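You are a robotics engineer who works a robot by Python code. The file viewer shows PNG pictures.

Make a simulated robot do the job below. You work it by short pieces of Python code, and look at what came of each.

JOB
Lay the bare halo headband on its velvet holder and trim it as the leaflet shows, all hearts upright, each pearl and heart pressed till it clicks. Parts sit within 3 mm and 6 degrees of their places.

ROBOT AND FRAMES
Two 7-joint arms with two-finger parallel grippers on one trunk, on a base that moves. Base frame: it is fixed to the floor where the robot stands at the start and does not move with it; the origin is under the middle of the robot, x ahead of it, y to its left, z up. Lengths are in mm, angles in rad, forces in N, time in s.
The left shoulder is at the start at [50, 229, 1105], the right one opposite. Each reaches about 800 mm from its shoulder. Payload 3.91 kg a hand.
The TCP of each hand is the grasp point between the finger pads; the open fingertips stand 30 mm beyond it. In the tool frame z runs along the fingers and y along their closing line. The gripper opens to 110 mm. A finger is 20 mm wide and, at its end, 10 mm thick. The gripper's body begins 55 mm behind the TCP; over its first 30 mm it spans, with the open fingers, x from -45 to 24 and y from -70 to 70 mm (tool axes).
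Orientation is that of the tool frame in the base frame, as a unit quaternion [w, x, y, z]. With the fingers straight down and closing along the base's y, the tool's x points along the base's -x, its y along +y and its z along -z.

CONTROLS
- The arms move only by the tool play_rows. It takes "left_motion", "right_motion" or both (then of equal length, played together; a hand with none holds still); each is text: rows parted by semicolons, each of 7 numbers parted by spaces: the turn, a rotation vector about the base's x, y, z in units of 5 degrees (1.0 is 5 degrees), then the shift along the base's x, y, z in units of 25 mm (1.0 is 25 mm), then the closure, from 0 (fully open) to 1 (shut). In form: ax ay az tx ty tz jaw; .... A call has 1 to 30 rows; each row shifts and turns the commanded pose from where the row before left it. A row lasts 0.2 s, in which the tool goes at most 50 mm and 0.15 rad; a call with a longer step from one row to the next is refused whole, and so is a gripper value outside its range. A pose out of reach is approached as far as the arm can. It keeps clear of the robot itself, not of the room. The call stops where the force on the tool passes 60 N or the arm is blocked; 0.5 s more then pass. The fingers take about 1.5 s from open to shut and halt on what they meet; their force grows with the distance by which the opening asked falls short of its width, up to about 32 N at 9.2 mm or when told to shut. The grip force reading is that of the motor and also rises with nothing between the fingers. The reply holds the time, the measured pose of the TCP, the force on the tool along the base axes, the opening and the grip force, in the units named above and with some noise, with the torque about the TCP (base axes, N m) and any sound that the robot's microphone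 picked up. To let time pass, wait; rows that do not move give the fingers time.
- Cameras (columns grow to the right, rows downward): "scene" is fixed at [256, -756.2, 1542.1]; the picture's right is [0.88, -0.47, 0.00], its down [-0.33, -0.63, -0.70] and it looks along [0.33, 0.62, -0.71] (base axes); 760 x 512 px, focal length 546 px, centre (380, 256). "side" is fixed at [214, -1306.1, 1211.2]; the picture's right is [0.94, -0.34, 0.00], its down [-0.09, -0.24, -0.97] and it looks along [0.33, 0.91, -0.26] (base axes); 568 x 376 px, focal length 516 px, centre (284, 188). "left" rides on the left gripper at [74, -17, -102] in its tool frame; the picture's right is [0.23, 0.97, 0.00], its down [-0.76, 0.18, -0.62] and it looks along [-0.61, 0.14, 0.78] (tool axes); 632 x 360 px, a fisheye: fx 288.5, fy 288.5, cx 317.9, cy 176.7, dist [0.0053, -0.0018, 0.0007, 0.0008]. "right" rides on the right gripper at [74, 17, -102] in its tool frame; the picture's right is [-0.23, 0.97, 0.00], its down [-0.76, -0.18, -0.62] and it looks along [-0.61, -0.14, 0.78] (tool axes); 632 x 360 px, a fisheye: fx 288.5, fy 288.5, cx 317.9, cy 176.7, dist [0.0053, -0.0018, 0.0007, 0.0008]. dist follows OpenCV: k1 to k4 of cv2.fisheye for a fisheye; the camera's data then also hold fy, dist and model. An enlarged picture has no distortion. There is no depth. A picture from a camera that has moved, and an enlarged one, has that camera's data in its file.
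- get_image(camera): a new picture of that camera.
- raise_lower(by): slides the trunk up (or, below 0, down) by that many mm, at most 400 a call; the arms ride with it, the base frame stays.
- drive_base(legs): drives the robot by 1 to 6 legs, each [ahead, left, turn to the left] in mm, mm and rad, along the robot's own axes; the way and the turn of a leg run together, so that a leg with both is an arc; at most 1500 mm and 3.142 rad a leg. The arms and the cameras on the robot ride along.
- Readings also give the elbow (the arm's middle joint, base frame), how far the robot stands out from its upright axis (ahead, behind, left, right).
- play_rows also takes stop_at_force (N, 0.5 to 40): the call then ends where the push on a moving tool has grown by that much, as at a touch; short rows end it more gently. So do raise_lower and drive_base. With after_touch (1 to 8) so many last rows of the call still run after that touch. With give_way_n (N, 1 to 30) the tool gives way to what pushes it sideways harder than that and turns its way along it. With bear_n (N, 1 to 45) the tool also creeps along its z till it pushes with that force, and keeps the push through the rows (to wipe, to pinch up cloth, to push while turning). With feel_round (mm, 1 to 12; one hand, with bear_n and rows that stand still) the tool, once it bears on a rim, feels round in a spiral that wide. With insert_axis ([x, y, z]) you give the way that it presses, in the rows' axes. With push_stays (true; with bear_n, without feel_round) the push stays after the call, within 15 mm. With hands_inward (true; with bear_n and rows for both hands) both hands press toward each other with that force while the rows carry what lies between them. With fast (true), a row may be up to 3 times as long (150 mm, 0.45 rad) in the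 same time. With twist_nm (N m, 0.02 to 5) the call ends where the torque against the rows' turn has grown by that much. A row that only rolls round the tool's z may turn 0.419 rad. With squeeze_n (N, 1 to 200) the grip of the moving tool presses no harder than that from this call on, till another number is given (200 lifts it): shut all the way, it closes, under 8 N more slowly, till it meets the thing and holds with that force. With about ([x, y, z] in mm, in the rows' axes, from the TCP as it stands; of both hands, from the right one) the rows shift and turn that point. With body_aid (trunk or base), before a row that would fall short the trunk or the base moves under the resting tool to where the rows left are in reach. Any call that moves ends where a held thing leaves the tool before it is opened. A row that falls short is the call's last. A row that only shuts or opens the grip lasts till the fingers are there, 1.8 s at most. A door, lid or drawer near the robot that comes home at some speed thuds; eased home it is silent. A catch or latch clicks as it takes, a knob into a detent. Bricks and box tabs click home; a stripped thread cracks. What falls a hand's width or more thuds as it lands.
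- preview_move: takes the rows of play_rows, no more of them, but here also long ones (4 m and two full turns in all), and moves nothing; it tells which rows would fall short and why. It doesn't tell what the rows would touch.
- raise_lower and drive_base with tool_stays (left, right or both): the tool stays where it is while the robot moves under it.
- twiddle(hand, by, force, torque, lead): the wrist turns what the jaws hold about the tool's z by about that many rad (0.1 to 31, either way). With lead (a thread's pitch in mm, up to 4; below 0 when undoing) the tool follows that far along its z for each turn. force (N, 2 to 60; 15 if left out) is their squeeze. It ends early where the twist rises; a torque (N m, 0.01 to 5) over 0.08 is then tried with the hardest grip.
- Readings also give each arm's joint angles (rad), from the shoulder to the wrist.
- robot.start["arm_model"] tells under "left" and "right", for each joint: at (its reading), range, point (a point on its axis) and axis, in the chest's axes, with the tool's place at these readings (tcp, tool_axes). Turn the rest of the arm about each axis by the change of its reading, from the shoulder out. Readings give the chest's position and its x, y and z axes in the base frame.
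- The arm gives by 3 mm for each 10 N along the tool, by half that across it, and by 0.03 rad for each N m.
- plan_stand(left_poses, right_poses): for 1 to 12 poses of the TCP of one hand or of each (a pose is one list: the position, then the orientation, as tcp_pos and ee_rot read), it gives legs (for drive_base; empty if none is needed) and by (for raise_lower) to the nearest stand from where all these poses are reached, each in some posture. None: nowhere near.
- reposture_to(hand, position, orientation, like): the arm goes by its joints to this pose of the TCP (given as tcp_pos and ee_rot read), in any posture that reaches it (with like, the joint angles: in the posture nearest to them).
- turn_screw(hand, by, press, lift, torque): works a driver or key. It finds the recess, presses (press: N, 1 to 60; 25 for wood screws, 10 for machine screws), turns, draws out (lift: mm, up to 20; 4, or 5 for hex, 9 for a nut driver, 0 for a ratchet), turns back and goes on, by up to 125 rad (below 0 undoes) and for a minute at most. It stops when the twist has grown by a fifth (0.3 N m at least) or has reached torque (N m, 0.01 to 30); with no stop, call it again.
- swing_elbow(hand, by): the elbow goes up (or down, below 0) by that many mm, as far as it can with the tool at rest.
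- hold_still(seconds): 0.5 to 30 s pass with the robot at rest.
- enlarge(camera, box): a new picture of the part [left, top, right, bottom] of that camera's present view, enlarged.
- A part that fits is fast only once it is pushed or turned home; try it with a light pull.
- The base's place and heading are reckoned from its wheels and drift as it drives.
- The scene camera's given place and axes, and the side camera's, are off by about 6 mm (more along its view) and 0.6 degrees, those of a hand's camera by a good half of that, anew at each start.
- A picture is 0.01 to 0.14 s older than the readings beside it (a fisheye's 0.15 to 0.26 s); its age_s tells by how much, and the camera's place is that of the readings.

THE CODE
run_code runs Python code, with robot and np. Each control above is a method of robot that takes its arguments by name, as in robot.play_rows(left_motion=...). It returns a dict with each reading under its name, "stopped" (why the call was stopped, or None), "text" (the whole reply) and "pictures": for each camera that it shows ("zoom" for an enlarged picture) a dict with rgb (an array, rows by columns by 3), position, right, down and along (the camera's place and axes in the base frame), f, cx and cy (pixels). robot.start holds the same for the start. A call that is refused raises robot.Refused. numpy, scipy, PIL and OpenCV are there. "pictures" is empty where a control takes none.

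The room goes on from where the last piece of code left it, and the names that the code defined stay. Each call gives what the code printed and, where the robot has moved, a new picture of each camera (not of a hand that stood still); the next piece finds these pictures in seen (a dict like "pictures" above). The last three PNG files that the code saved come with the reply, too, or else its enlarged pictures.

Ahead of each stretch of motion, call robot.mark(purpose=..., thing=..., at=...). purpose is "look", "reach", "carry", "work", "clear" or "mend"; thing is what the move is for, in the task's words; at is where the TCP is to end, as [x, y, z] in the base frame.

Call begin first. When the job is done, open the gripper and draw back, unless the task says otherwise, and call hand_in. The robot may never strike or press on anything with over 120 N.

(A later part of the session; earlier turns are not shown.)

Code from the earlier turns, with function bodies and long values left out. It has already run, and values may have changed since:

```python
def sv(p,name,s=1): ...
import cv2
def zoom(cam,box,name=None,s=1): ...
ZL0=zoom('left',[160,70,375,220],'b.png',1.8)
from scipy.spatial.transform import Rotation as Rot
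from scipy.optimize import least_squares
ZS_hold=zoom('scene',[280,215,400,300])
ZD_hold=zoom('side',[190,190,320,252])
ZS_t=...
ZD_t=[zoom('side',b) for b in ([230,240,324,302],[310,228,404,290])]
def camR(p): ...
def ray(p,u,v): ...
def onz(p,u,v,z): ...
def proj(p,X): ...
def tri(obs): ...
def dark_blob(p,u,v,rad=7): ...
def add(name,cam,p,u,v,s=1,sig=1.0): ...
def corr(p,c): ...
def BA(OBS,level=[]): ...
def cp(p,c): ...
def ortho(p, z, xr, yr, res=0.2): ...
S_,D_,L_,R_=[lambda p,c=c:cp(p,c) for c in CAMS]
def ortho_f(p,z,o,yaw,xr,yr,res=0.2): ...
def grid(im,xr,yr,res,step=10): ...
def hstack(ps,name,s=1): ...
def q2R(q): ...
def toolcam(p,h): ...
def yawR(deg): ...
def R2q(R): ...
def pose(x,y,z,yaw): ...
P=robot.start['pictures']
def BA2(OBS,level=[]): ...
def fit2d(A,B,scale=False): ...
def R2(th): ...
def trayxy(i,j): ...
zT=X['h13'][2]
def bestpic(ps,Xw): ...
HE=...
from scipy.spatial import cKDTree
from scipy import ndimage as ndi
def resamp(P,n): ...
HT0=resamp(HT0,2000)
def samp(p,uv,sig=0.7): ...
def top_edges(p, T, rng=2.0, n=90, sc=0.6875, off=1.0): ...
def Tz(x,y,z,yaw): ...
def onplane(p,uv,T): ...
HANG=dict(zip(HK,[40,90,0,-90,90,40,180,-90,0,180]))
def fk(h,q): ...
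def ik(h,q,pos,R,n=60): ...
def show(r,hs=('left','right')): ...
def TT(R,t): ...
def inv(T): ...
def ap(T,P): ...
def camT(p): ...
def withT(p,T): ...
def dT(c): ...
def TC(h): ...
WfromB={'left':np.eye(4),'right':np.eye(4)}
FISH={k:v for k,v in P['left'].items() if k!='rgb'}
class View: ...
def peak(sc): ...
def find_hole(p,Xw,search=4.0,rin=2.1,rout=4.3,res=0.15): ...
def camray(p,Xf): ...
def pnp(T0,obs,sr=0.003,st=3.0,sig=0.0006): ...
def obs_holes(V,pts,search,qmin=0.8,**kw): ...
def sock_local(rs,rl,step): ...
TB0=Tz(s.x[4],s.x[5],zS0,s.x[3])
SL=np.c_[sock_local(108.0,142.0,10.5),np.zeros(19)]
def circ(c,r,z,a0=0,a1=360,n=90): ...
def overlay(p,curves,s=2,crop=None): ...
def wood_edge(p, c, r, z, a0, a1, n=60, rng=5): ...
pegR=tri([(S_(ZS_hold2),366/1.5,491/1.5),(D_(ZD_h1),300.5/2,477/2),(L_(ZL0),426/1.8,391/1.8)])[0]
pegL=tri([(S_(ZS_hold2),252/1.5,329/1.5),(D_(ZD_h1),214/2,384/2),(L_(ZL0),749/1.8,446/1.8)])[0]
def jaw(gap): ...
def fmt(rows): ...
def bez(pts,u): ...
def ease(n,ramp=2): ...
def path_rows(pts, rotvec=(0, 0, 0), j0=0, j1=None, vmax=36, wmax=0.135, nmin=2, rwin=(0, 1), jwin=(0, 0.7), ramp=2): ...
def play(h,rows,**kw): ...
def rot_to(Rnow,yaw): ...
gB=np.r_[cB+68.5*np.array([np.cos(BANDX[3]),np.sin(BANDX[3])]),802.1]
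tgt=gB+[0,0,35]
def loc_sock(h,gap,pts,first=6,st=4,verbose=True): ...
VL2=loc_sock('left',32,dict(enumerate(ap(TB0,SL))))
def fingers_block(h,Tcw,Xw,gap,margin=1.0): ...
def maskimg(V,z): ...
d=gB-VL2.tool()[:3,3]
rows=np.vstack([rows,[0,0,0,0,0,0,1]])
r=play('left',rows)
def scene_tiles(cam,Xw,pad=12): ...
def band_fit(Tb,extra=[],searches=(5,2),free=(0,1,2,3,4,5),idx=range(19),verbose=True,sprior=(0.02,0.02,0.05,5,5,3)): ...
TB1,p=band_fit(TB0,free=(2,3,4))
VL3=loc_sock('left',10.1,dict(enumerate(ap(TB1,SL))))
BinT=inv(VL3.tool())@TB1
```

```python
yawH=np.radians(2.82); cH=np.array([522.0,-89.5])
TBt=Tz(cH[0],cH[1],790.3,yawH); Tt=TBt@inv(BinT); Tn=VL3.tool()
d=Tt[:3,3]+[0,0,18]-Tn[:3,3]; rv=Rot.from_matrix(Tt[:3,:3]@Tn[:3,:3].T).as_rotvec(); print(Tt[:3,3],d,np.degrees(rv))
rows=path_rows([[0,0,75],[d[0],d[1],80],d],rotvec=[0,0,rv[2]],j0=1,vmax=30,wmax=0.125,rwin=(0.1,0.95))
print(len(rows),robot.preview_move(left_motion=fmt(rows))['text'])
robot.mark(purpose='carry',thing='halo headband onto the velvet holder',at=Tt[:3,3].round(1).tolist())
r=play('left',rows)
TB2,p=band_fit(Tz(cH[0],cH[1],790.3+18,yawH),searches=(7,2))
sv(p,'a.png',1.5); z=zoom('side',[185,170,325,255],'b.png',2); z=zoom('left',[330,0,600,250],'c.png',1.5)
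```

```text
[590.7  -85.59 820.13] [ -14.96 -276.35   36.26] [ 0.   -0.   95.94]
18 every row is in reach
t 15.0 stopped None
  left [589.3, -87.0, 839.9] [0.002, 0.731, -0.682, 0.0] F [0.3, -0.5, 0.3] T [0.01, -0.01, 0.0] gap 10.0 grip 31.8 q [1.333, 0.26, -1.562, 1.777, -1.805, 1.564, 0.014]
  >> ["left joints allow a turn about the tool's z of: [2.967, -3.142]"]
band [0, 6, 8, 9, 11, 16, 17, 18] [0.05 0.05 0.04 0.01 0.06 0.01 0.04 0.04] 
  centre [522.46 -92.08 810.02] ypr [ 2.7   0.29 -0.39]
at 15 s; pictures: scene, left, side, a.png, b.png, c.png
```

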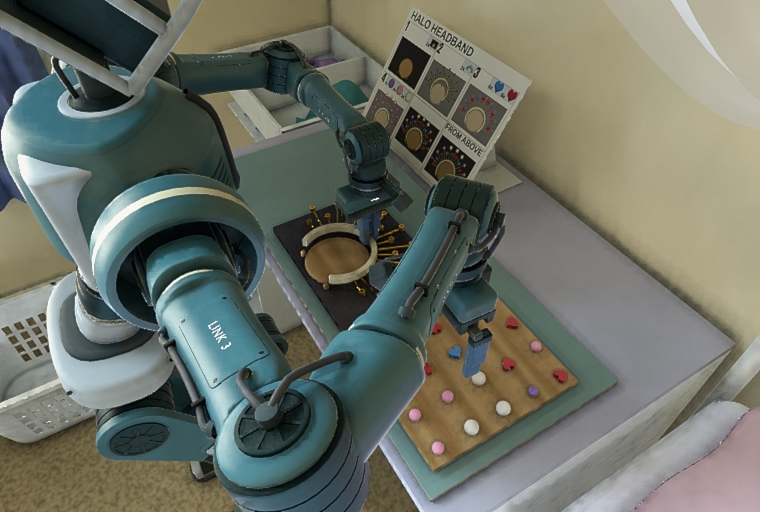

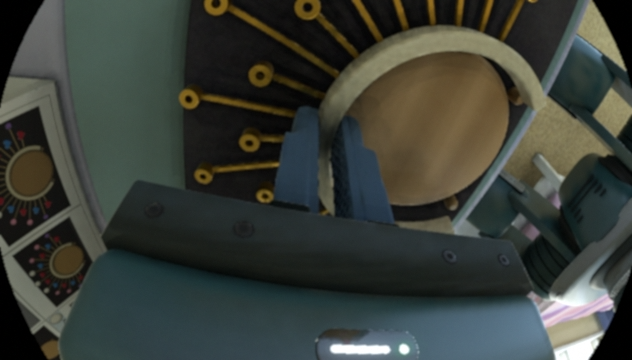

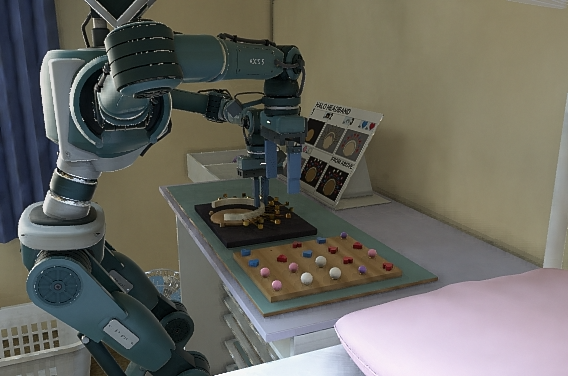

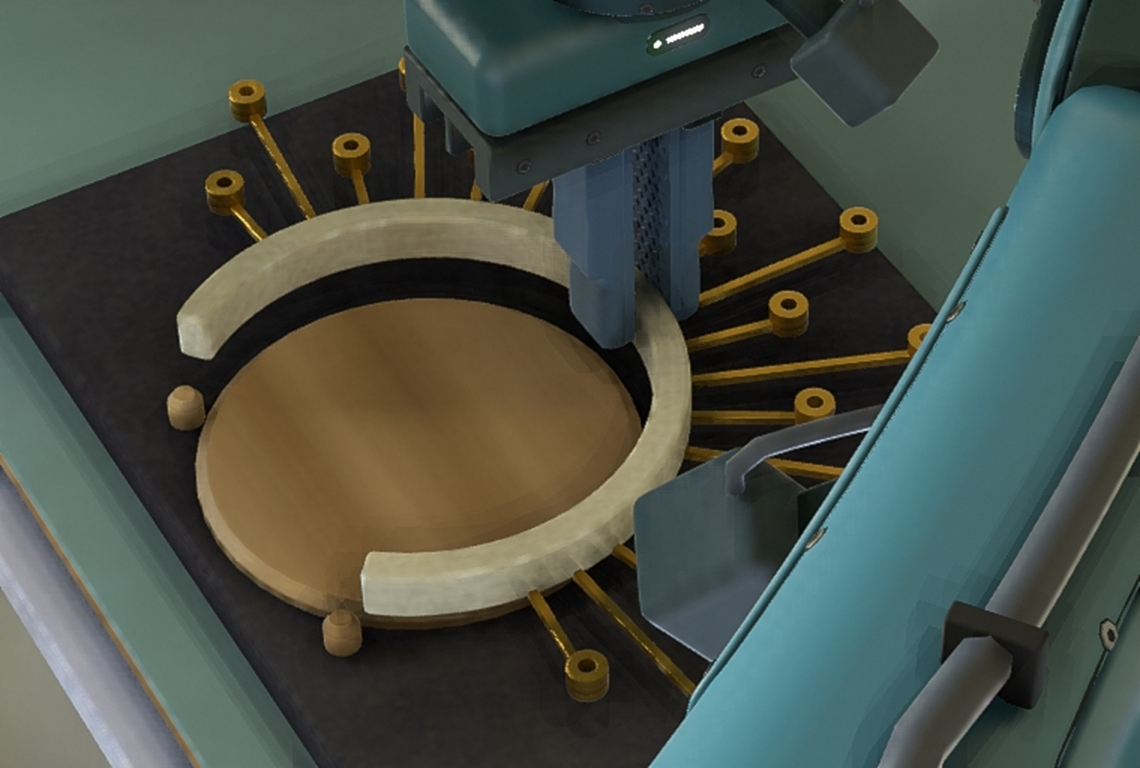

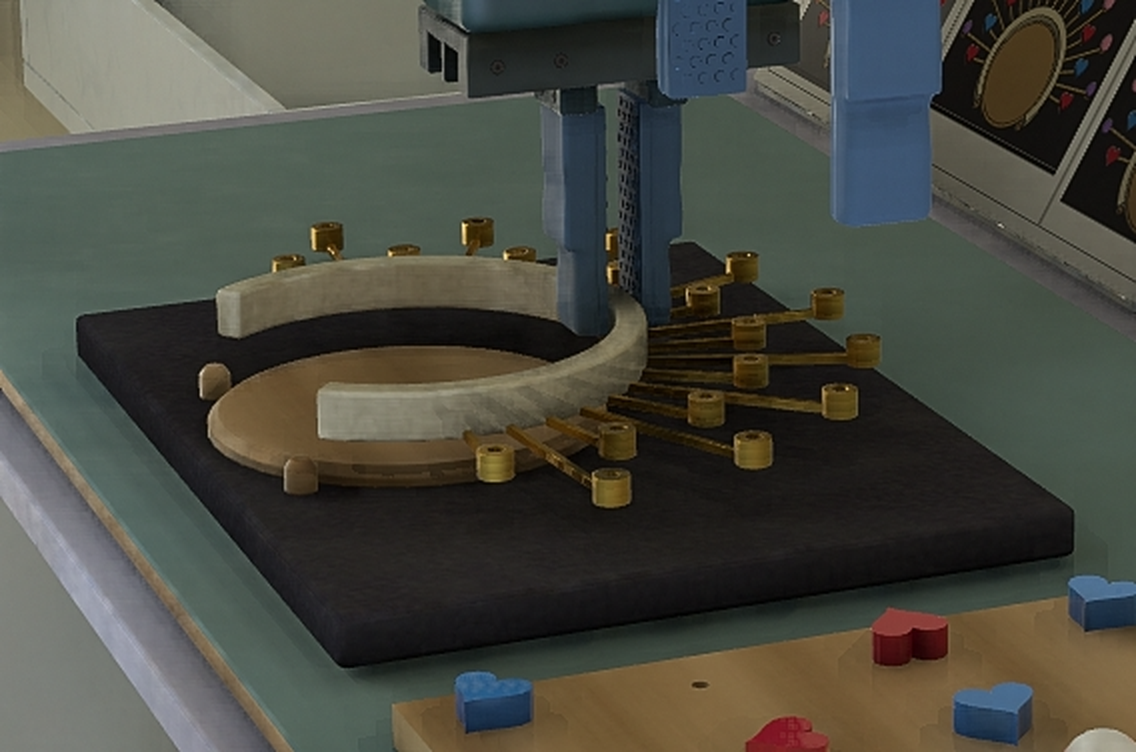

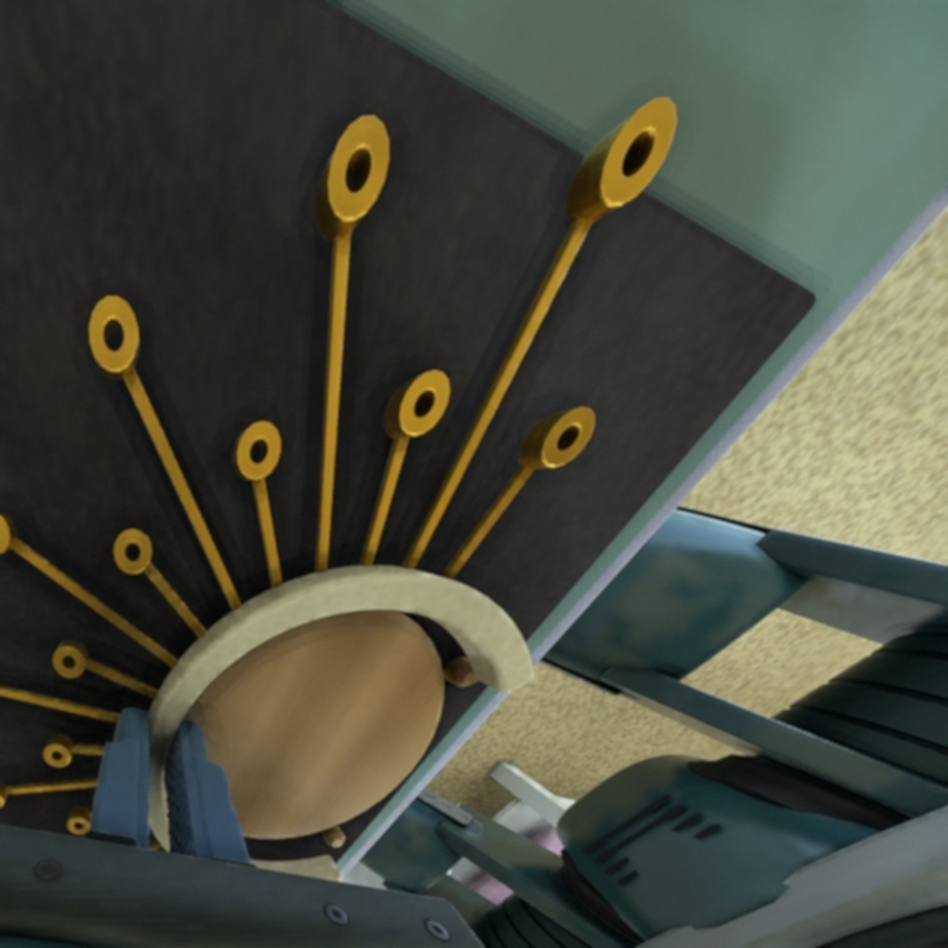

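```python
ZDb=D_(zoom('side',[185,170,325,255]))
pk={0:(495,449),1:(612,474),2:(617,427),3:(753,437),4:(706,395),5:(840,389),6:(750,359),7:(863,338),8:(749,322),9:(828,293),10:(702,288),11:(742,256),15:(477,221),17:(326,226)}
ex_=[(i,ZDb['position'],ray(ZDb,(u+.5)/2,(v+.5)/2)) for i,(u,v) in pk.items()]
TB2,p=band_fit(TB2,extra=ex_,searches=(2,))
# disc: silhouettes in scene, side, left(start)
def sil_pts(p,c,rr=62.7,z=785.5,n=120):
    cu=proj(p,np.r_[c,z])[0]; out=[]
    for Xw in circ(c,rr,z,0,357,n):
        if min(np.linalg.norm(Xw[:2]-pegR[:2]),np.linalg.norm(Xw[:2]-pegL[:2]))<22: continue
        u=proj(p,Xw)[0]; t=proj(p,np.r_[c+R2(0.01)@(Xw[:2]-c),z])[0]-u; nr=np.array([t[1],-t[0]]); nr/=np.linalg.norm(nr); nr*=np.sign(nr@(u-cu))
        ds=np.arange(-12,12,0.1); uv=u+nr*ds[:,None]; col=samp(p,uv,0.5); w=col[:,0]-col[:,2]
        k=np.where(w>14)[0]
        if len(k)==0 or k[-1]>len(ds)-25 or k[-1]<25: continue
        k=k[-1]; g=-np.gradient(w); kk=np.arange(k-20,k+10); wt=np.clip(g[kk],0,None)**2; out.append((wt@uv[kk]/wt.sum(),nr))
    return out
SP=[(q,sil_pts(q,cH)) for q in (S_(ZS_hold),D_(ZD_hold),L_(ZL0))]
def dres(x):
    c=x[:2]; r_,z0,h1,h2,rt=x[2:]; out=[]
    M=np.vstack([circ(c,r_,z0,n=240),circ(c,r_,z0+h1,n=240),circ(c,rt,z0+h2,n=240)])
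    for q,pts in SP:
        uv=proj(q,M); mm=np.linalg.norm(q['position']-np.r_[c,z0])/q['f']
        out+=[((uv@nr).max()-u@nr)*mm for u,nr in pts]
    return np.r_[out,(h1-2.5)*0.5,(r_-rt-3.5)*.5]
s=least_squares(dres,[*cH,62.7,782.8,2.5,5.5,59.2],loss='soft_l1',f_scale=0.2); print(s.x,s.fun.std(),[len(a[1]) for a in SP]); DISC=s.x
VL4=loc_sock('left',10.0,dict(enumerate(ap(TB2,SL))))
pz=withT(zoom('left',[335,40,545,230]),VL4.T)
cv=[(circ(DISC[:2],DISC[2],DISC[3]+DISC[4]),(0,255,0)),(circ(DISC[:2],DISC[6],DISC[3]+DISC[5]),(0,100,255)),(circ(pegR,5,783,n=20),(255,0,0)),(circ(pegL,5,783,n=20),(255,0,0)),(ap(TB2,circ([0,0],64,7.3,-129,129)),(255,0,255)),(ap(TB2,circ([0,0],74,7.3,-129,129)),(255,0,255))]
sv({'rgb':overlay(pz,cv,2)},'a.png')
```

```text
band [0, 6, 8, 9, 11, 16, 17, 18, 0, 1, 2, 3, 4, 5, 6, 7, 8, 9, 10, 11, 15, 17] [0.43 0.03 0.06 0.11 0.13 0.18 0.18 0.27 0.19 0.22 0.29 0.12 0.33 0.19 0.1  0.22 0.46 0.47 0.31 0.26 0.02 0.25] 
  centre [523.45 -90.46 808.12] ypr [ 2.8   0.32 -0.28]
[521.98 -89.88  62.55 783.11   3.3    5.81  58.65] 0.4112740936514977 [94, 94, 94]
n 4 [8, 9, 10, 11] err [0.02 0.04 0.01 0.02] 
 cam shift [ 2.88  0.05 -1.95] rot [0.01 0.02 0.01] tool [592.24 -86.37 837.43] ori [ 0.02  0.23 94.03]
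at 15 s; pictures: a.png
```

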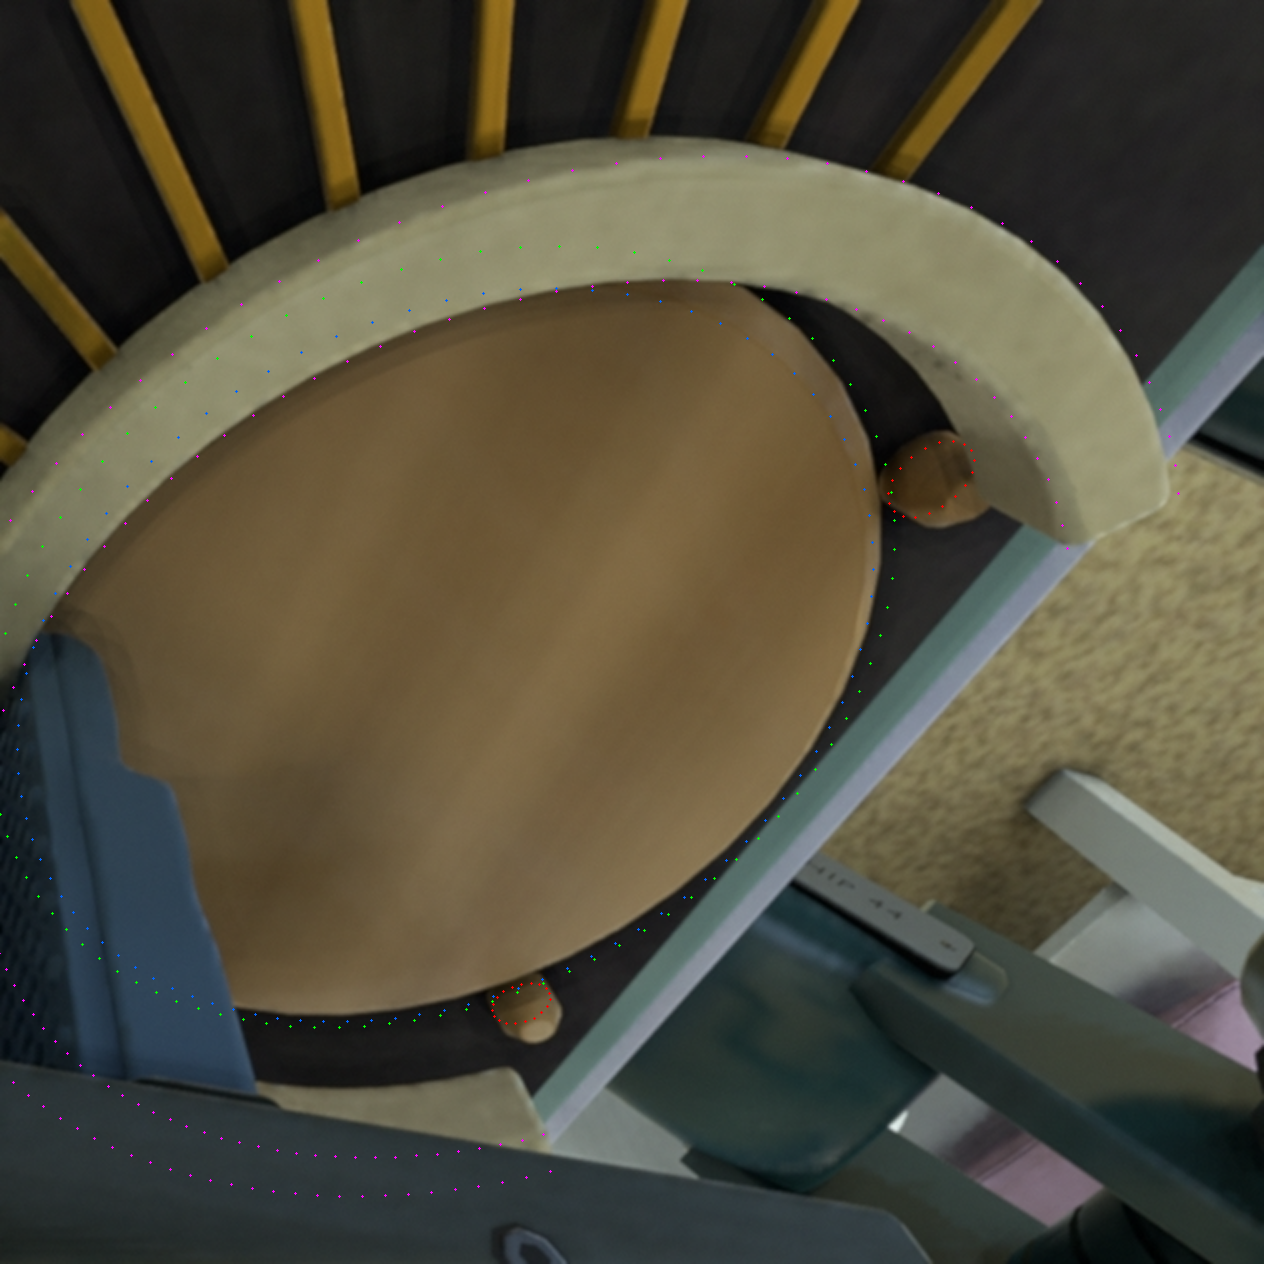

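```python
pw=zoom('left',[300,0,560,200])
T=VL4.T.copy()
for it in range(2):
    ob=list(VL4.ob); q=withT(pw,T)
    for i in range(8):
        Xw=ap(TB2,SL[i]); uv=proj(q,Xw)[0]
        if uv.min()>25 and uv.max()<607:
            Xf,qq=find_hole(q,Xw,3)
            if qq>0.8: ob.append((i,Xw,camray(q,Xf),qq))
    T,e=pnp(VL4.T0,ob,sr=0.01); print([o[0] for o in ob],e.round(2),T[:3,3]-VL4.T[:3,3],np.degrees(Rot.from_matrix(T[:3,:3]@VL4.T[:3,:3].T).as_rotvec()))
pz2=withT(pz,T)
pts=[]
for u,nr in sil_pts(pz2,DISC[:2]):
    if (u[0]>385 and u[1]>165 and u[1]<400) or (u[1]>400 and u[0]>125): pts.append((u,nr))
def dres2(x):
    c=x[:2]; r_,z0,h1,h2,rt=DISC[2:]; z0=x[2]
    uv=proj(pz2,np.vstack([circ(c,r_,z0,n=240),circ(c,r_,z0+h1,n=240),circ(c,rt,z0+h2,n=240)]))
    return np.r_[[((uv@nr).max()-u@nr)*0.3 for u,nr in pts],(x[2]-783)*0.5]
s=least_squares(dres2,[*DISC[:2],783],loss='soft_l1',f_scale=0.2); print(len(pts),s.x,s.fun.std())
```

```text
[8, 9, 10, 11, 0, 2, 4] [0.03 0.04 0.02 0.02 0.04 0.02 0.03] [ 0.05 -0.13 -0.04] [ 0.04 -0.    0.04]
[8, 9, 10, 11, 0, 2, 4] [0.03 0.04 0.02 0.02 0.04 0.02 0.03] [ 0.05 -0.13 -0.04] [ 0.04 -0.    0.04]
29 [522.11 -90.11 780.25] 0.25634995973393593
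at 15 s; pictures: 106_zoom.png
```

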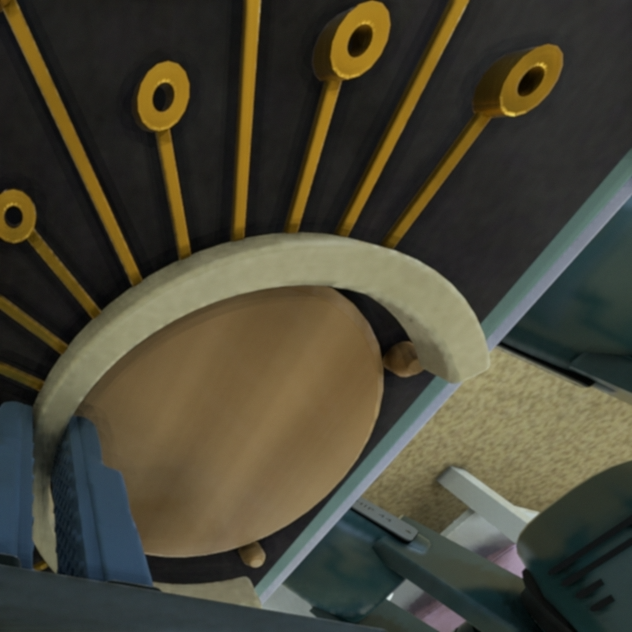

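```python
dx,dy=np.array([522.05,-89.95])-TB2[:2,3]
rows=np.array([[0,0,0,dx*.6/25,dy*.6/25,-3/25,1],[0,0,0,dx*.4/25,dy*.4/25,-4/25,1]]+[[0,0,0,0,0,-3/25,1]]*2+[[0,0,0,0,0,-1.5/25,1]]*7)
r=play('left',rows,stop_at_force=4)
TB3,p=band_fit(Tz(522.05,-89.95,790.3,yawH),free=(2,3,4))
sv(p,'a.png',1.5); z=zoom('side',[185,170,325,255],'b.png',2)
```

```text
t 17.5 stopped stopped in row 10 (left hand): the force on the tool changed by as much as was asked; the commanded pose now lies on the row's line, as far along as the tool got
  left [587.9, -87.1, 822.7] [0.002, 0.731, -0.683, 0.0] F [0.0, 0.1, -0.2] T [-0.01, -0.01, 0.01] gap 10.0 grip 32.3 q [1.307, 0.26, -1.587, 1.766, -1.834, 1.538, 0.009]
  >> ["left joints allow a turn about the tool's z of: [2.967, -3.142]", "stopped in row 10 (left hand): the force on the tool changed by as much as was asked; the commanded pose now lies on the row's line, as far along as the tool got"]
band [0, 8, 9, 11, 16, 17, 18] [0.44 0.26 0.32 0.3  0.15 0.18 0.26] 
  centre [522.36 -89.42 790.3 ] ypr [2.62 0.   0.  ]
at 17 s; pictures: scene, left, side, a.png, b.png
```

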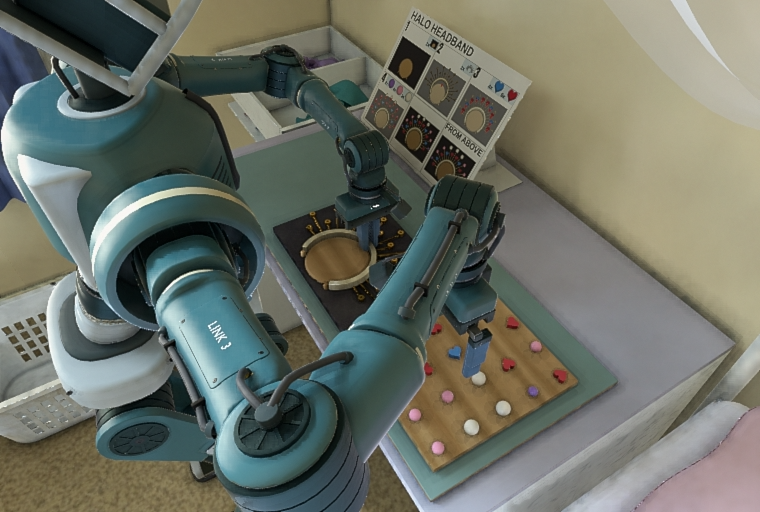

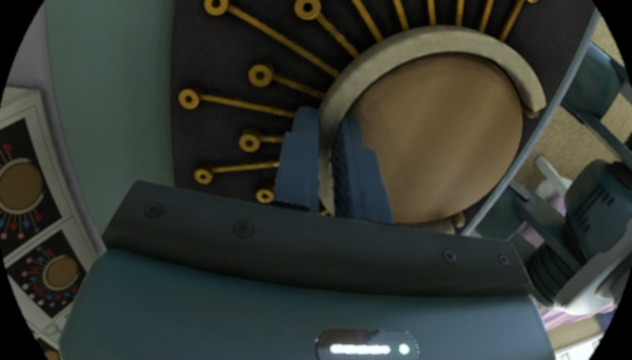

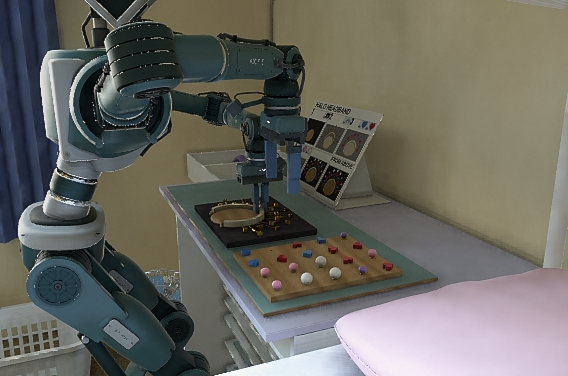

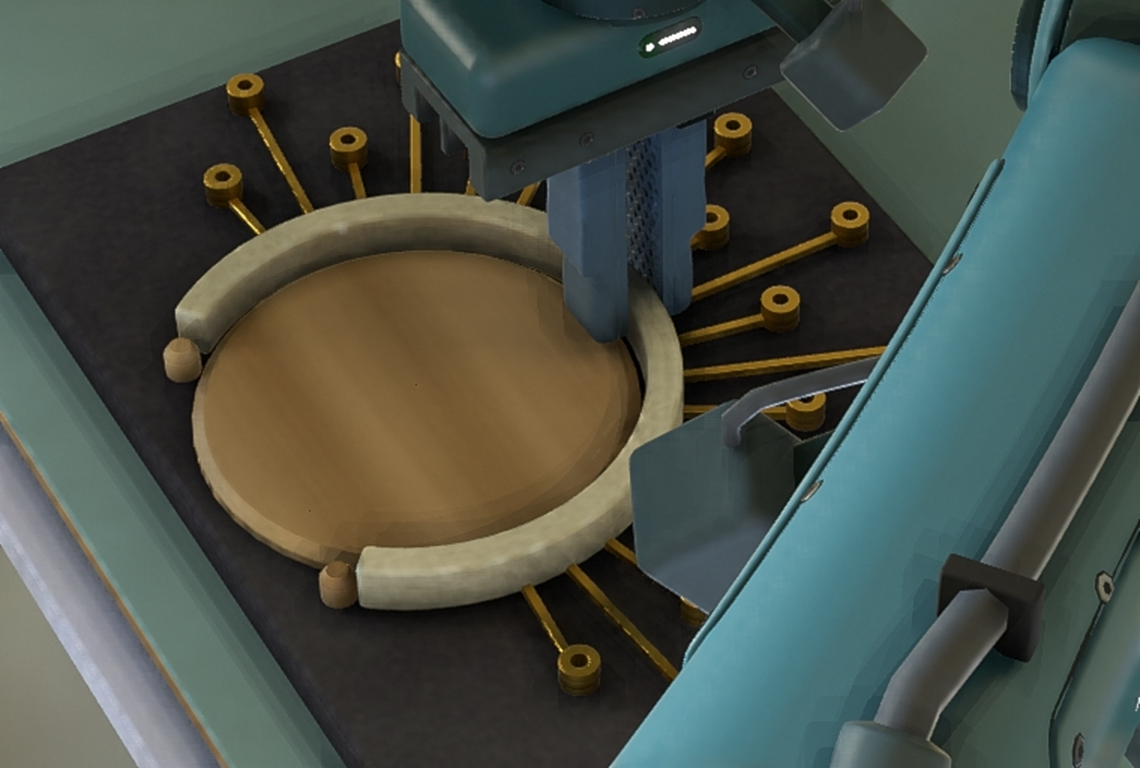

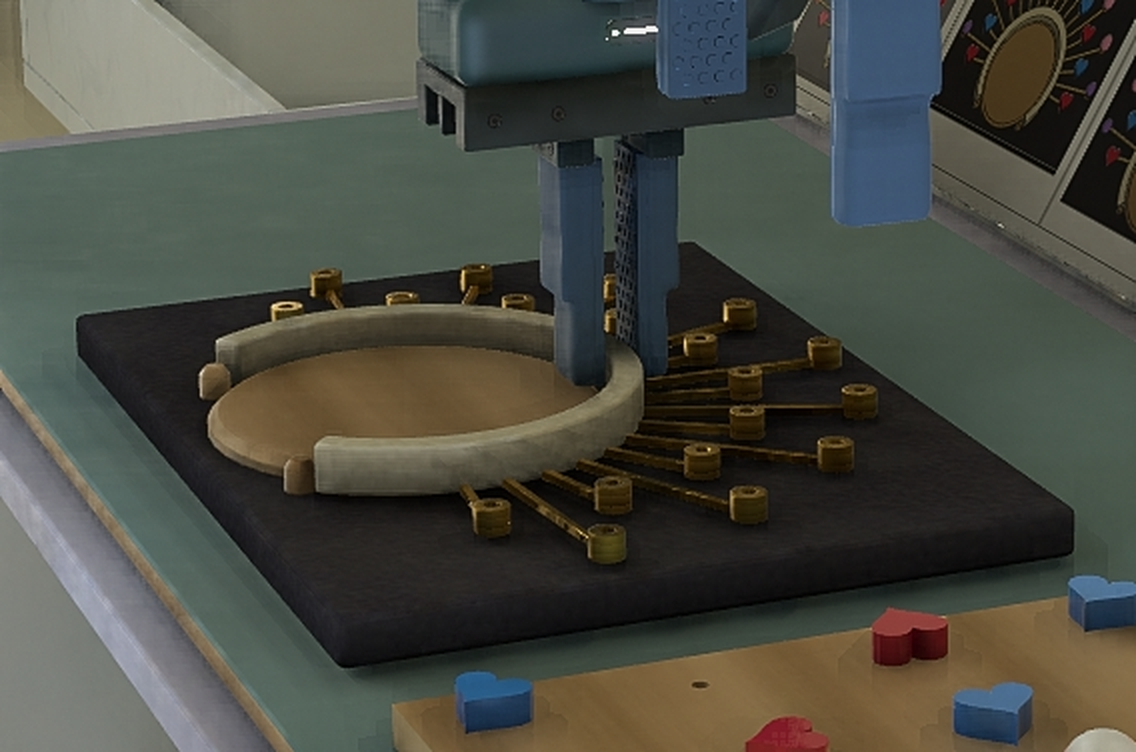

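```python
HSC=np.array([0.708,0.68]); HOFF=0.62; HH=9.6
HC=HT0*HSC+[HOFF,0]; kdH=cKDTree(HC)
def nearest_signed(Pp):
    d,i=kdH.query(Pp); tg=HC[(i+3)%len(HC)]-HC[i-3]; tg/=np.linalg.norm(tg,axis=1)[:,None]
    return ((Pp-HC[i])*np.c_[tg[:,1],-tg[:,0]]).sum(1)
def heart_edges(V,p,T,rng,n=80):
    Hc=HC[::len(HC)//n]; tg=np.roll(Hc,-1,0)-np.roll(Hc,1,0); tg/=np.linalg.norm(tg,axis=1)[:,None]; nr=np.c_[tg[:,1],-tg[:,0]]
    if (nr*Hc).sum()<0: nr=-nr
    ok=(np.abs(Hc[:,1])>1.3)
    if V is not None:
        for dd in (-rng*.7,rng*.7): ok&=~fingers_block(V.h,V.T,ap(T,np.c_[Hc+nr*dd,np.zeros(len(Hc))]),V.gap,0.7)
    Hc,nr=Hc[ok],nr[ok]
    if len(Hc)<8: return np.zeros((0,2))
    ds=np.arange(-rng-0.6,rng+0.6,0.04); pts=Hc[:,None]+nr[:,None]*ds[None,:,None]
    uv=proj(p,ap(T,np.c_[pts.reshape(-1,2),np.zeros(pts.size//2)])).reshape(len(Hc),len(ds),2); col=samp(p,uv,0.9); out=[]
    for k in range(len(Hc)):
        g=ndi.gaussian_filter1d(np.linalg.norm(col[k,6:]-col[k,:-6],axis=1),1.5)
        pk=[m for m in range(8,len(g)-8) if g[m]>=g[m-1] and g[m]>g[m+1] and g[m]>max(5.0,0.3*g.max())]
        if pk: out.append(uv[k,pk[0]+3])
    return np.array(out).reshape(-1,2)
def find_heart(V,p,T,rngs=(2.5,1.2,0.6),free=(2,3,4)):
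    free=list(free); e=None
    for rng in rngs:
        uv=heart_edges(V,p,T,rng)
        if len(uv)<18: return None,0,9
        D=np.array([ray(p,u,v) for u,v in uv])
        def mk(x):
            c=np.zeros(6); c[free]=x; return T@dT(c)
        def res(x):
            Ti=inv(mk(x)); o=ap(Ti,p['position']); d=D@Ti[:3,:3].T
            return nearest_signed((o+d*(-o[2]/d[:,2])[:,None])[:,:2])
        s=least_squares(res,np.zeros(len(free)),loss='cauchy',f_scale=0.1+rng*0.1,x_scale=np.array([.05]*3+[1]*3)[free],diff_step=None,jac='3-point'); T=mk(s.x); e=s.fun
    return T,int((np.abs(e)<0.2).sum()),float(np.median(np.abs(e)))
def find_pearl(V,p,Xc,rad,rngs=(3,1.2,0.6),freer=False,n=72):
    o=p['position']; Xc=Xc.copy(); dist=np.linalg.norm(Xc-o); a=np.linspace(0,2*np.pi,n,endpoint=False)
    for rng in rngs:
        w=(Xc-o)/np.linalg.norm(Xc-o); e1=np.cross(w,[0.1,0.2,1]); e1/=np.linalg.norm(e1); e2=np.cross(w,e1)
        U=np.cos(a)[:,None]*e1+np.sin(a)[:,None]*e2; re=rad/np.sqrt(1-(rad/dist)**2); ok=np.ones(n,bool)
        if V is not None:
            for dd in (-rng*.7,rng*.7): ok&=~fingers_block(V.h,V.T,Xc+U*(re+dd),V.gap,0.7)
        if ok.sum()<12: return None,0,9,rad
        U=U[ok]; ds=np.arange(-rng-.5,rng+.5,0.04); pts=Xc+U[:,None]*(re+ds)[None,:,None]
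        col=samp(p,proj(p,pts.reshape(-1,3)).reshape(len(U),len(ds),2),0.9)
        g=ndi.gaussian_filter1d(np.linalg.norm(col[:,6:]-col[:,:-6],axis=2),1.5,axis=1); m=g[:,4:-4].argmax(1)+7
        rr=re+ds[m]; Q=np.c_[U@e1,U@e2]*rr[:,None]
        def res(x): return np.linalg.norm(Q-x[:2],axis=1)-(x[2] if freer else re)
        s=least_squares(res,[0,0,re] if freer else [0,0],loss='cauchy',f_scale=0.1+rng*0.1)
        Xc=Xc+e1*s.x[0]+e2*s.x[1]; e=s.fun
        if freer: rad=s.x[2]/np.sqrt(1+(s.x[2]/dist)**2)
    return Xc,int((np.abs(e)<0.2).sum()),float(np.median(np.abs(e))),rad
PE={(0,0):'P',(0,1):'P',(1,1):'P',(4,1):'P',(1,0):'W',(2,0):'W',(2,1):'W',(3,0):'V',(4,3):'V'}
PR={'P':9.0,'W':11.0,'V':7.0}; PH={'P':10.35,'W':12.3,'V':8.6}
for k,c in PE.items():
    Xc=np.r_[trayxy(*k),zT+PH[c]]
    p1=bestpic([S_(q) for q in ZS_t],Xc); p2=bestpic([D_(q) for q in ZD_t],Xc)
    a=find_pearl(None,p1,Xc,PR[c],freer=True); b=find_pearl(None,p2,Xc,PR[c],freer=True)
    Xt,e=tri([(p1,*proj(p1,a[0])[0]),(p2,*proj(p2,b[0])[0])]); print(k,c,a[1:],b[1:],Xt-np.r_[trayxy(*k),zT],np.round(e,2))
Xh,q=find_hole(S_(ZS_t[0]),np.r_[trayxy(1,3),zT],2); print(Xh-np.r_[trayxy(1,3),zT],q)
```

```text
(0, 0) P (72, 0.023450277576076317, np.float64(8.91777326463869)) (55, 0.05365107087607601, np.float64(8.91430845936427)) [0.13 0.46 9.88] [0.06 0.06]
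(0, 1) P (72, 0.020513339234936367, np.float64(8.921003018086312)) (56, 0.06313803991169298, np.float64(8.899729355671775)) [0.1  0.69 9.78] [0.06 0.06]
(1, 1) P (70, 0.025081368257755088, np.float64(8.930140518252673)) (61, 0.04810072653834663, np.float64(8.902504924518347)) [0.22 0.64 9.77] [0.05 0.05]
(4, 1) P (72, 0.024581376536340294, np.float64(8.909726727271657)) (59, 0.06174015878369499, np.float64(8.896135809305363)) [0.52 0.6  9.68] [0.02 0.02]
(1, 0) W (72, 0.020790180048637197, np.float64(10.902879942941809)) (58, 0.06613481233715746, np.float64(10.890454102348672)) [ 0.26  0.47 11.87] [0.01 0.01]
(2, 0) W (72, 0.02284422933288255, np.float64(10.91104176994203)) (56, 0.06029307684470808, np.float64(10.904096510793991)) [ 0.37  0.47 11.81] [0.02 0.02]
(2, 1) W (69, 0.02953519130477833, np.float64(10.909115536474019)) (57, 0.06456967837329497, np.float64(10.882691765731003)) [ 0.37  0.69 11.69] [0.01 0.01]
(3, 0) V (72, 0.024371570965940226, np.float64(7.443432262036278)) (64, 0.06067993108743863, np.float64(7.377258578738876)) [0.43 0.4  8.4 ] [0.03 0.03]
(4, 3) V (70, 0.057961708969520576, np.float64(7.433971490112047)) (60, 0.08941151219431509, np.float64(7.311434577328208)) [0.33 0.73 8.24] [0.08 0.08]
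[-0.28  0.64  0.  ] 0.9481905
at 17 s; pictures: none, as the robot has not moved
```

```python
PR={'P':8.93,'W':10.92,'V':7.44}; PH={'P':10.0,'W':12.0,'V':8.5}
G=[]
for k,c in PE.items():
    Xc=np.r_[trayxy(*k),zT+PH[c]]; p1=bestpic([S_(q) for q in ZS_t],Xc); p2=bestpic([D_(q) for q in ZD_t],Xc)
    a=find_pearl(None,p1,Xc,PR[c]); b=find_pearl(None,p2,Xc,PR[c])
    G.append(tri([(p1,*proj(p1,a[0])[0]),(p2,*proj(p2,b[0])[0])])[0]-[0,0,PH[c]])
G=np.array(G); yawT,oT,k_,e=fit2d(np.array(list(PE),float)*60,G[:,:2]); zT=G[:,2].mean(); print(np.degrees(yawT),oT,k_,e.std(),zT,G[:,2].std())
# state of the tray
TRAY={k:('H',HE[k][0]) for k in HE}; TRAY.update({k:('P',c) for k,c in PE.items()}); TRAY[(1,3)]=None
def tray_items():
    out={}
    for k,v in TRAY.items():
        xy=trayxy(*k)
        if v is None: out[k]=('hole',np.r_[xy,zT],None)
        elif v[0]=='H': out[k]=('heart',np.r_[xy,zT+HH],yawT+np.radians(HANG[k]))
        else: out[k]=('pearl',np.r_[xy,zT+PH[v[1]]],PR[v[1]])
    return out
def obs_items(V,items,search,maxn=8,near=None,skip=(),extra_block=None):
    out=[]; keys=[k for k in items if k not in skip]
    if near is not None: keys.sort(key=lambda k:np.linalg.norm(items[k][1][:2]-near[:2]))
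    for k in keys:
        kind,Xw,a=items[k]
        if len(out)>=maxn: break
        rr=4.5 if kind=='hole' else (10 if kind=='heart' else a)
        ring=Xw+rr*np.array([[0,0,0],[1,0,0],[-1,0,0],[0,1,0],[0,-1,0],[.7,.7,0],[.7,-.7,0],[-.7,.7,0],[-.7,-.7,0]])
        vis=V.visible(ring,0.8)
        if extra_block is not None and extra_block(V,ring).any(): continue
        if (kind=='hole' and not vis.all()) or vis.sum()<6: continue
        p=withT(V.tile(Xw,rr+search+2),V.T)
        if kind=='hole':
            Xf,q=find_hole(p,Xw,search,rout=4.2)
            if q>0.8: out.append((k,Xw,camray(p,Xf),q))
        elif kind=='heart':
            T,n,me=find_heart(V,p,Tz(*Xw,a),rngs=(search,1.2,0.6) if search>1.3 else (1.0,0.6))
            if T is not None and n>=30 and me<0.1: out.append((k,Xw,camray(p,T[:3,3]),np.degrees((np.arctan2(T[1,0],T[0,0])-a+np.pi)%(2*np.pi)-np.pi)))
        else:
            Xf,n,me,_=find_pearl(V,p,Xw,a,rngs=(search,1.2,0.6) if search>1.3 else (1.0,0.6))
            if Xf is not None and n>=35 and me<0.1: out.append((k,Xw,camray(p,Xf),me))
    return out
def localize(h,gap,items,near=None,first=4,st=3,maxn=8,verbose=True,**kw):
    V=View(h,gap)
    for se in (first,1.2):
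        ob=obs_items(V,items,se,maxn,near,**kw)
        if not ob: print('NO FEATURES'); V.ob=[]; V.e=np.array([9.]); return V
        V.T,e=pnp(V.T0,ob,st=st,sr=0.002)
    V.ob=ob; V.e=e; Tt=V.tool()
    if verbose: print(' loc',[o[0] for o in ob],'err',e.round(2),'\n  cam shift',V.T[:3,3]-V.T0[:3,3],'rot',np.degrees(Rot.from_matrix(V.T[:3,:3]@V.T0[:3,:3].T).as_rotvec()),'tool',Tt[:3,3],'ypr',Rot.from_matrix(Tt[:3,:3]@yawR(0).T).as_euler('ZYX',degrees=True))
    return V
WfromB['right']=TT(np.eye(3),[1.5,1.5,-2.3])
VR1=localize('right',110,tray_items(),maxn=20,first=3.5)
print([(o[0],round(float(o[3]),2)) for o in VR1.ob])
it=tray_items()
for o in VR1.ob:
    if it[o[0]][0]=='heart':
        k=o[0]; p1=bestpic([S_(q) for q in ZS_t],o[1]); T,n,me=find_heart(None,p1,Tz(*o[1],it[k][2]),rngs=(1.2,.6))
        p2=withT(FISH,VR1.T); Xt,e=tri([(p1,*proj(p1,T[:3,3])[0]),(p2,*proj(p2,ap(VR1.T,o[2]*200))[0])]); print(k,Xt-np.r_[trayxy(*k),zT],np.round(e,2))
```

```text
2.784106313376534 [ 492.17 -497.14] 1.0015180102255066 0.1263637565171348 776.8386553540436 0.08058047516023932
 loc [(0, 2), (3, 2), (3, 1), (4, 2), (4, 0), (0, 0), (0, 1), (1, 1), (1, 0), (2, 0), (2, 1), (1, 3)] err [0.08 0.14 0.2  0.12 0.11 0.01 0.04 0.06 0.09 0.25 0.22 0.06] 
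  cam shift [-0.58  1.44  1.22] rot [ 0.08 -0.12 -0.12] tool [ 523.84 -433.71  988.88] ypr [-0.09 -0.14  0.1 ]
[((0, 2), 0.41), ((3, 2), -0.25), ((3, 1), 0.74), ((4, 2), -0.13), ((4, 0), 0.96), ((0, 0), 0.06), ((0, 1), 0.02), ((1, 1), 0.06), ((1, 0), 0.06), ((2, 0), 0.05), ((2, 1), 0.05), ((1, 3), 0.97)]
(0, 2) [-0.17  0.14  9.  ] [0.19 0.19]
(3, 2) [-0.12 -0.03  9.33] [0.12 0.12]
(3, 1) [-0.11 -0.04  9.28] [0.08 0.08]
(4, 2) [-0.15 -0.09  9.41] [0.14 0.14]
(4, 0) [ 0.35 -0.09  8.95] [0.11 0.11]
at 17 s; pictures: 113_zoom.png, 114_zoom.png, 115_zoom.png
```

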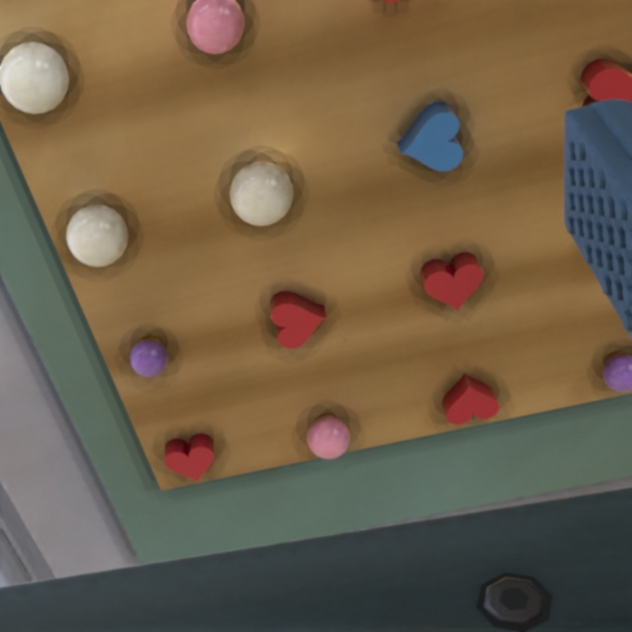

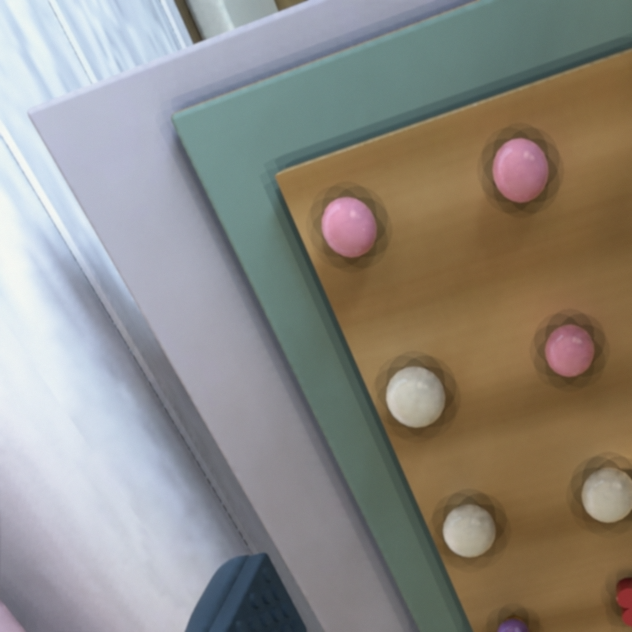

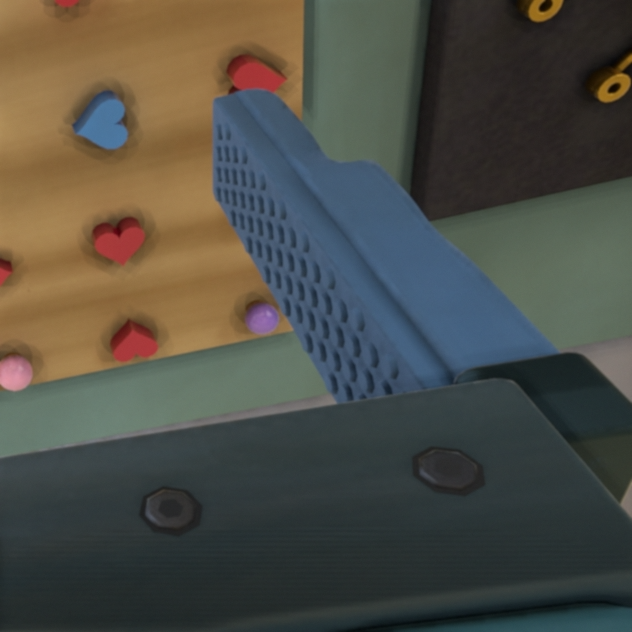

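```python
HH=9.1
park=np.array([520,320,960.]); now=np.array([590.7,-85.9,820.])
d=park-now
rows=np.vstack([[0,0,0,0,0,0,jaw(24)],path_rows([[0,0,130],[d[0]*0.5,d[1]*0.5,d[2]],d],j0=jaw(24),vmax=40)])
print(len(rows),robot.preview_move(left_motion=fmt(rows))['text'])
robot.mark(purpose='clear',thing='halo headband',at=park.tolist())
r=play('left',rows)
TB3,p=band_fit(TB3,free=(2,3,4),searches=(2,))
sv(p,'a.png',1.5)
```

```text
15 every row is in reach
t 21.2 stopped None
  left [518.2, 320.1, 963.1] [0.002, 0.731, -0.683, 0.0] F [-0.4, -0.3, -0.3] T [0.01, 0.0, -0.01] gap 24.0 grip 0.0 q [1.377, 1.641, -1.22, 2.192, -1.464, 1.691, -0.942]
  >> ["left joints allow a turn about the tool's z of: [1.92, -3.84]"]
band [0, 8, 9, 10, 11, 12, 13, 14, 15, 16, 17, 18] [0.04 0.18 0.2  0.14 0.19 0.01 0.03 0.06 0.07 0.15 0.24 0.27] 
  centre [522.35 -89.8  790.3 ] ypr [2.63 0.   0.  ]
at 21 s; pictures: scene, left, side, a.png
```

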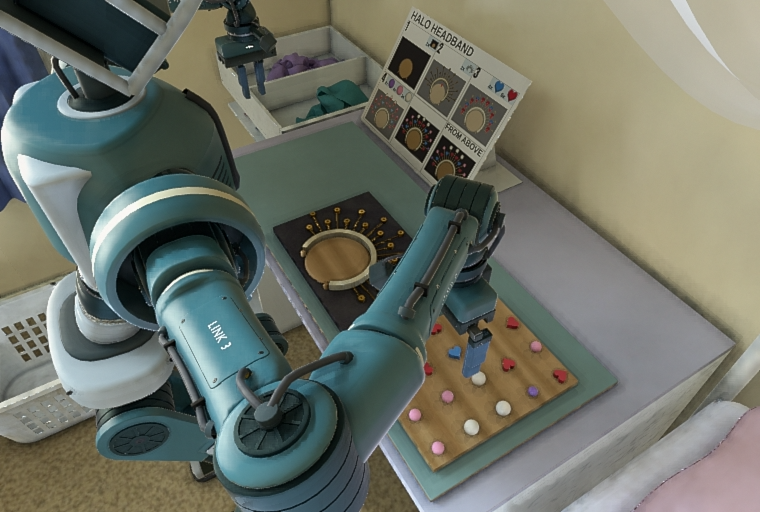

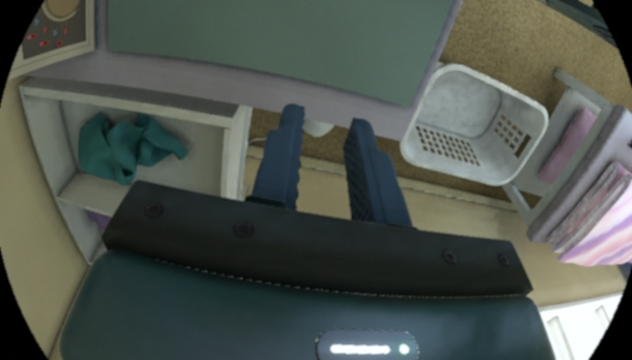

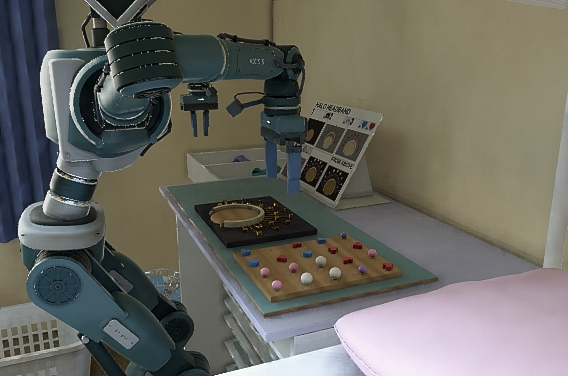

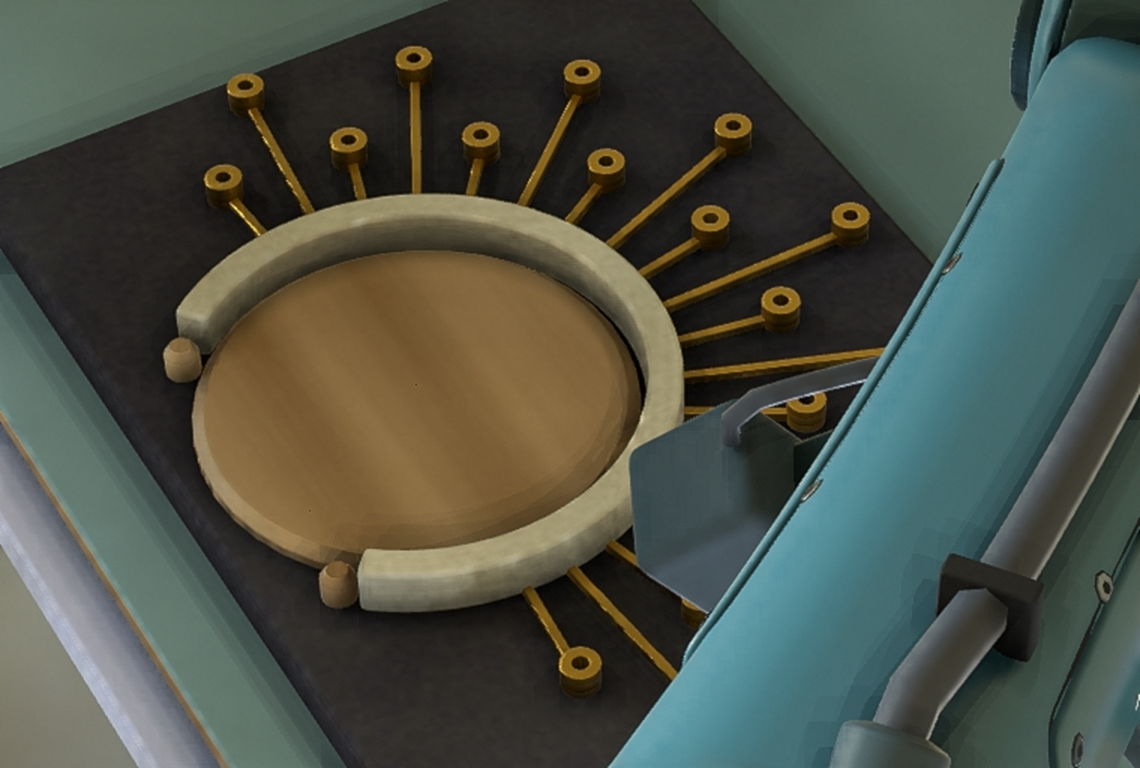

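```python
TB=TB3.copy(); yawBd=np.degrees(np.arctan2(TB[1,0],TB[0,0])); yT=np.degrees(yawT); YH=2.75
PLAN=[((1,2),0,0),((0,3),2,0),((2,3),4,0),((0,2),6,0),((4,0),8,-180),((3,2),10,0),((2,2),12,0),((3,1),14,0),((3,3),16,0),((4,2),18,0)]
# third: grip yaw relative to the heart
seq=[]
for k,i,g in PLAN:
    py=yT+HANG[k]+g; ly=YH+(180 if g else 0)
    seq+=[(np.r_[trayxy(*k),808.3],py),(np.r_[ap(TB,SL[i])[:2],822],ly)]
def prev(seq,p0,y0):
    rows=[]
    for p_,y_ in seq:
        rows.append([0,0,(y_-y0)/5,*((p_-p0)/25),0.7]); p0,y0=p_,y_
    return robot.preview_move(right_motion=fmt(rows))['text']
p0=VR1.tool()[:3,3]
print(prev(seq[:8],p0,0)); print(prev(seq[:1]+seq[7:14],p0,0)); print(prev(seq[:1]+seq[13:],p0,0))
```

```text
right hand would fall short: row 2, 3, 4, 5, 6, 7, 8 (row 2: joint 1, 2 at its end (1 is at the shoulder); short by 34.0 mm and 0.0 rad; another posture of the arm reaches the last pose; with body_aid the robot looks for a place from which the rows are in reach)
right hand would fall short: row 2, 3, 4, 5, 6, 7, 8 (row 2: joint 1, 2 at its end (1 is at the shoulder); short by 110.0 mm and 0.0 rad; another posture of the arm reaches the last pose; with body_aid the robot looks for a place from which the rows are in reach)
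right hand would fall short: row 2, 3, 4, 5, 6, 7, 8 (row 2: joint 1, 2 at its end (1 is at the shoulder); short by 219.0 mm and 0.0 rad; another posture of the arm reaches the last pose; with body_aid the robot looks for a place from which the rows are in reach)
at 21 s; pictures: scene, side
```

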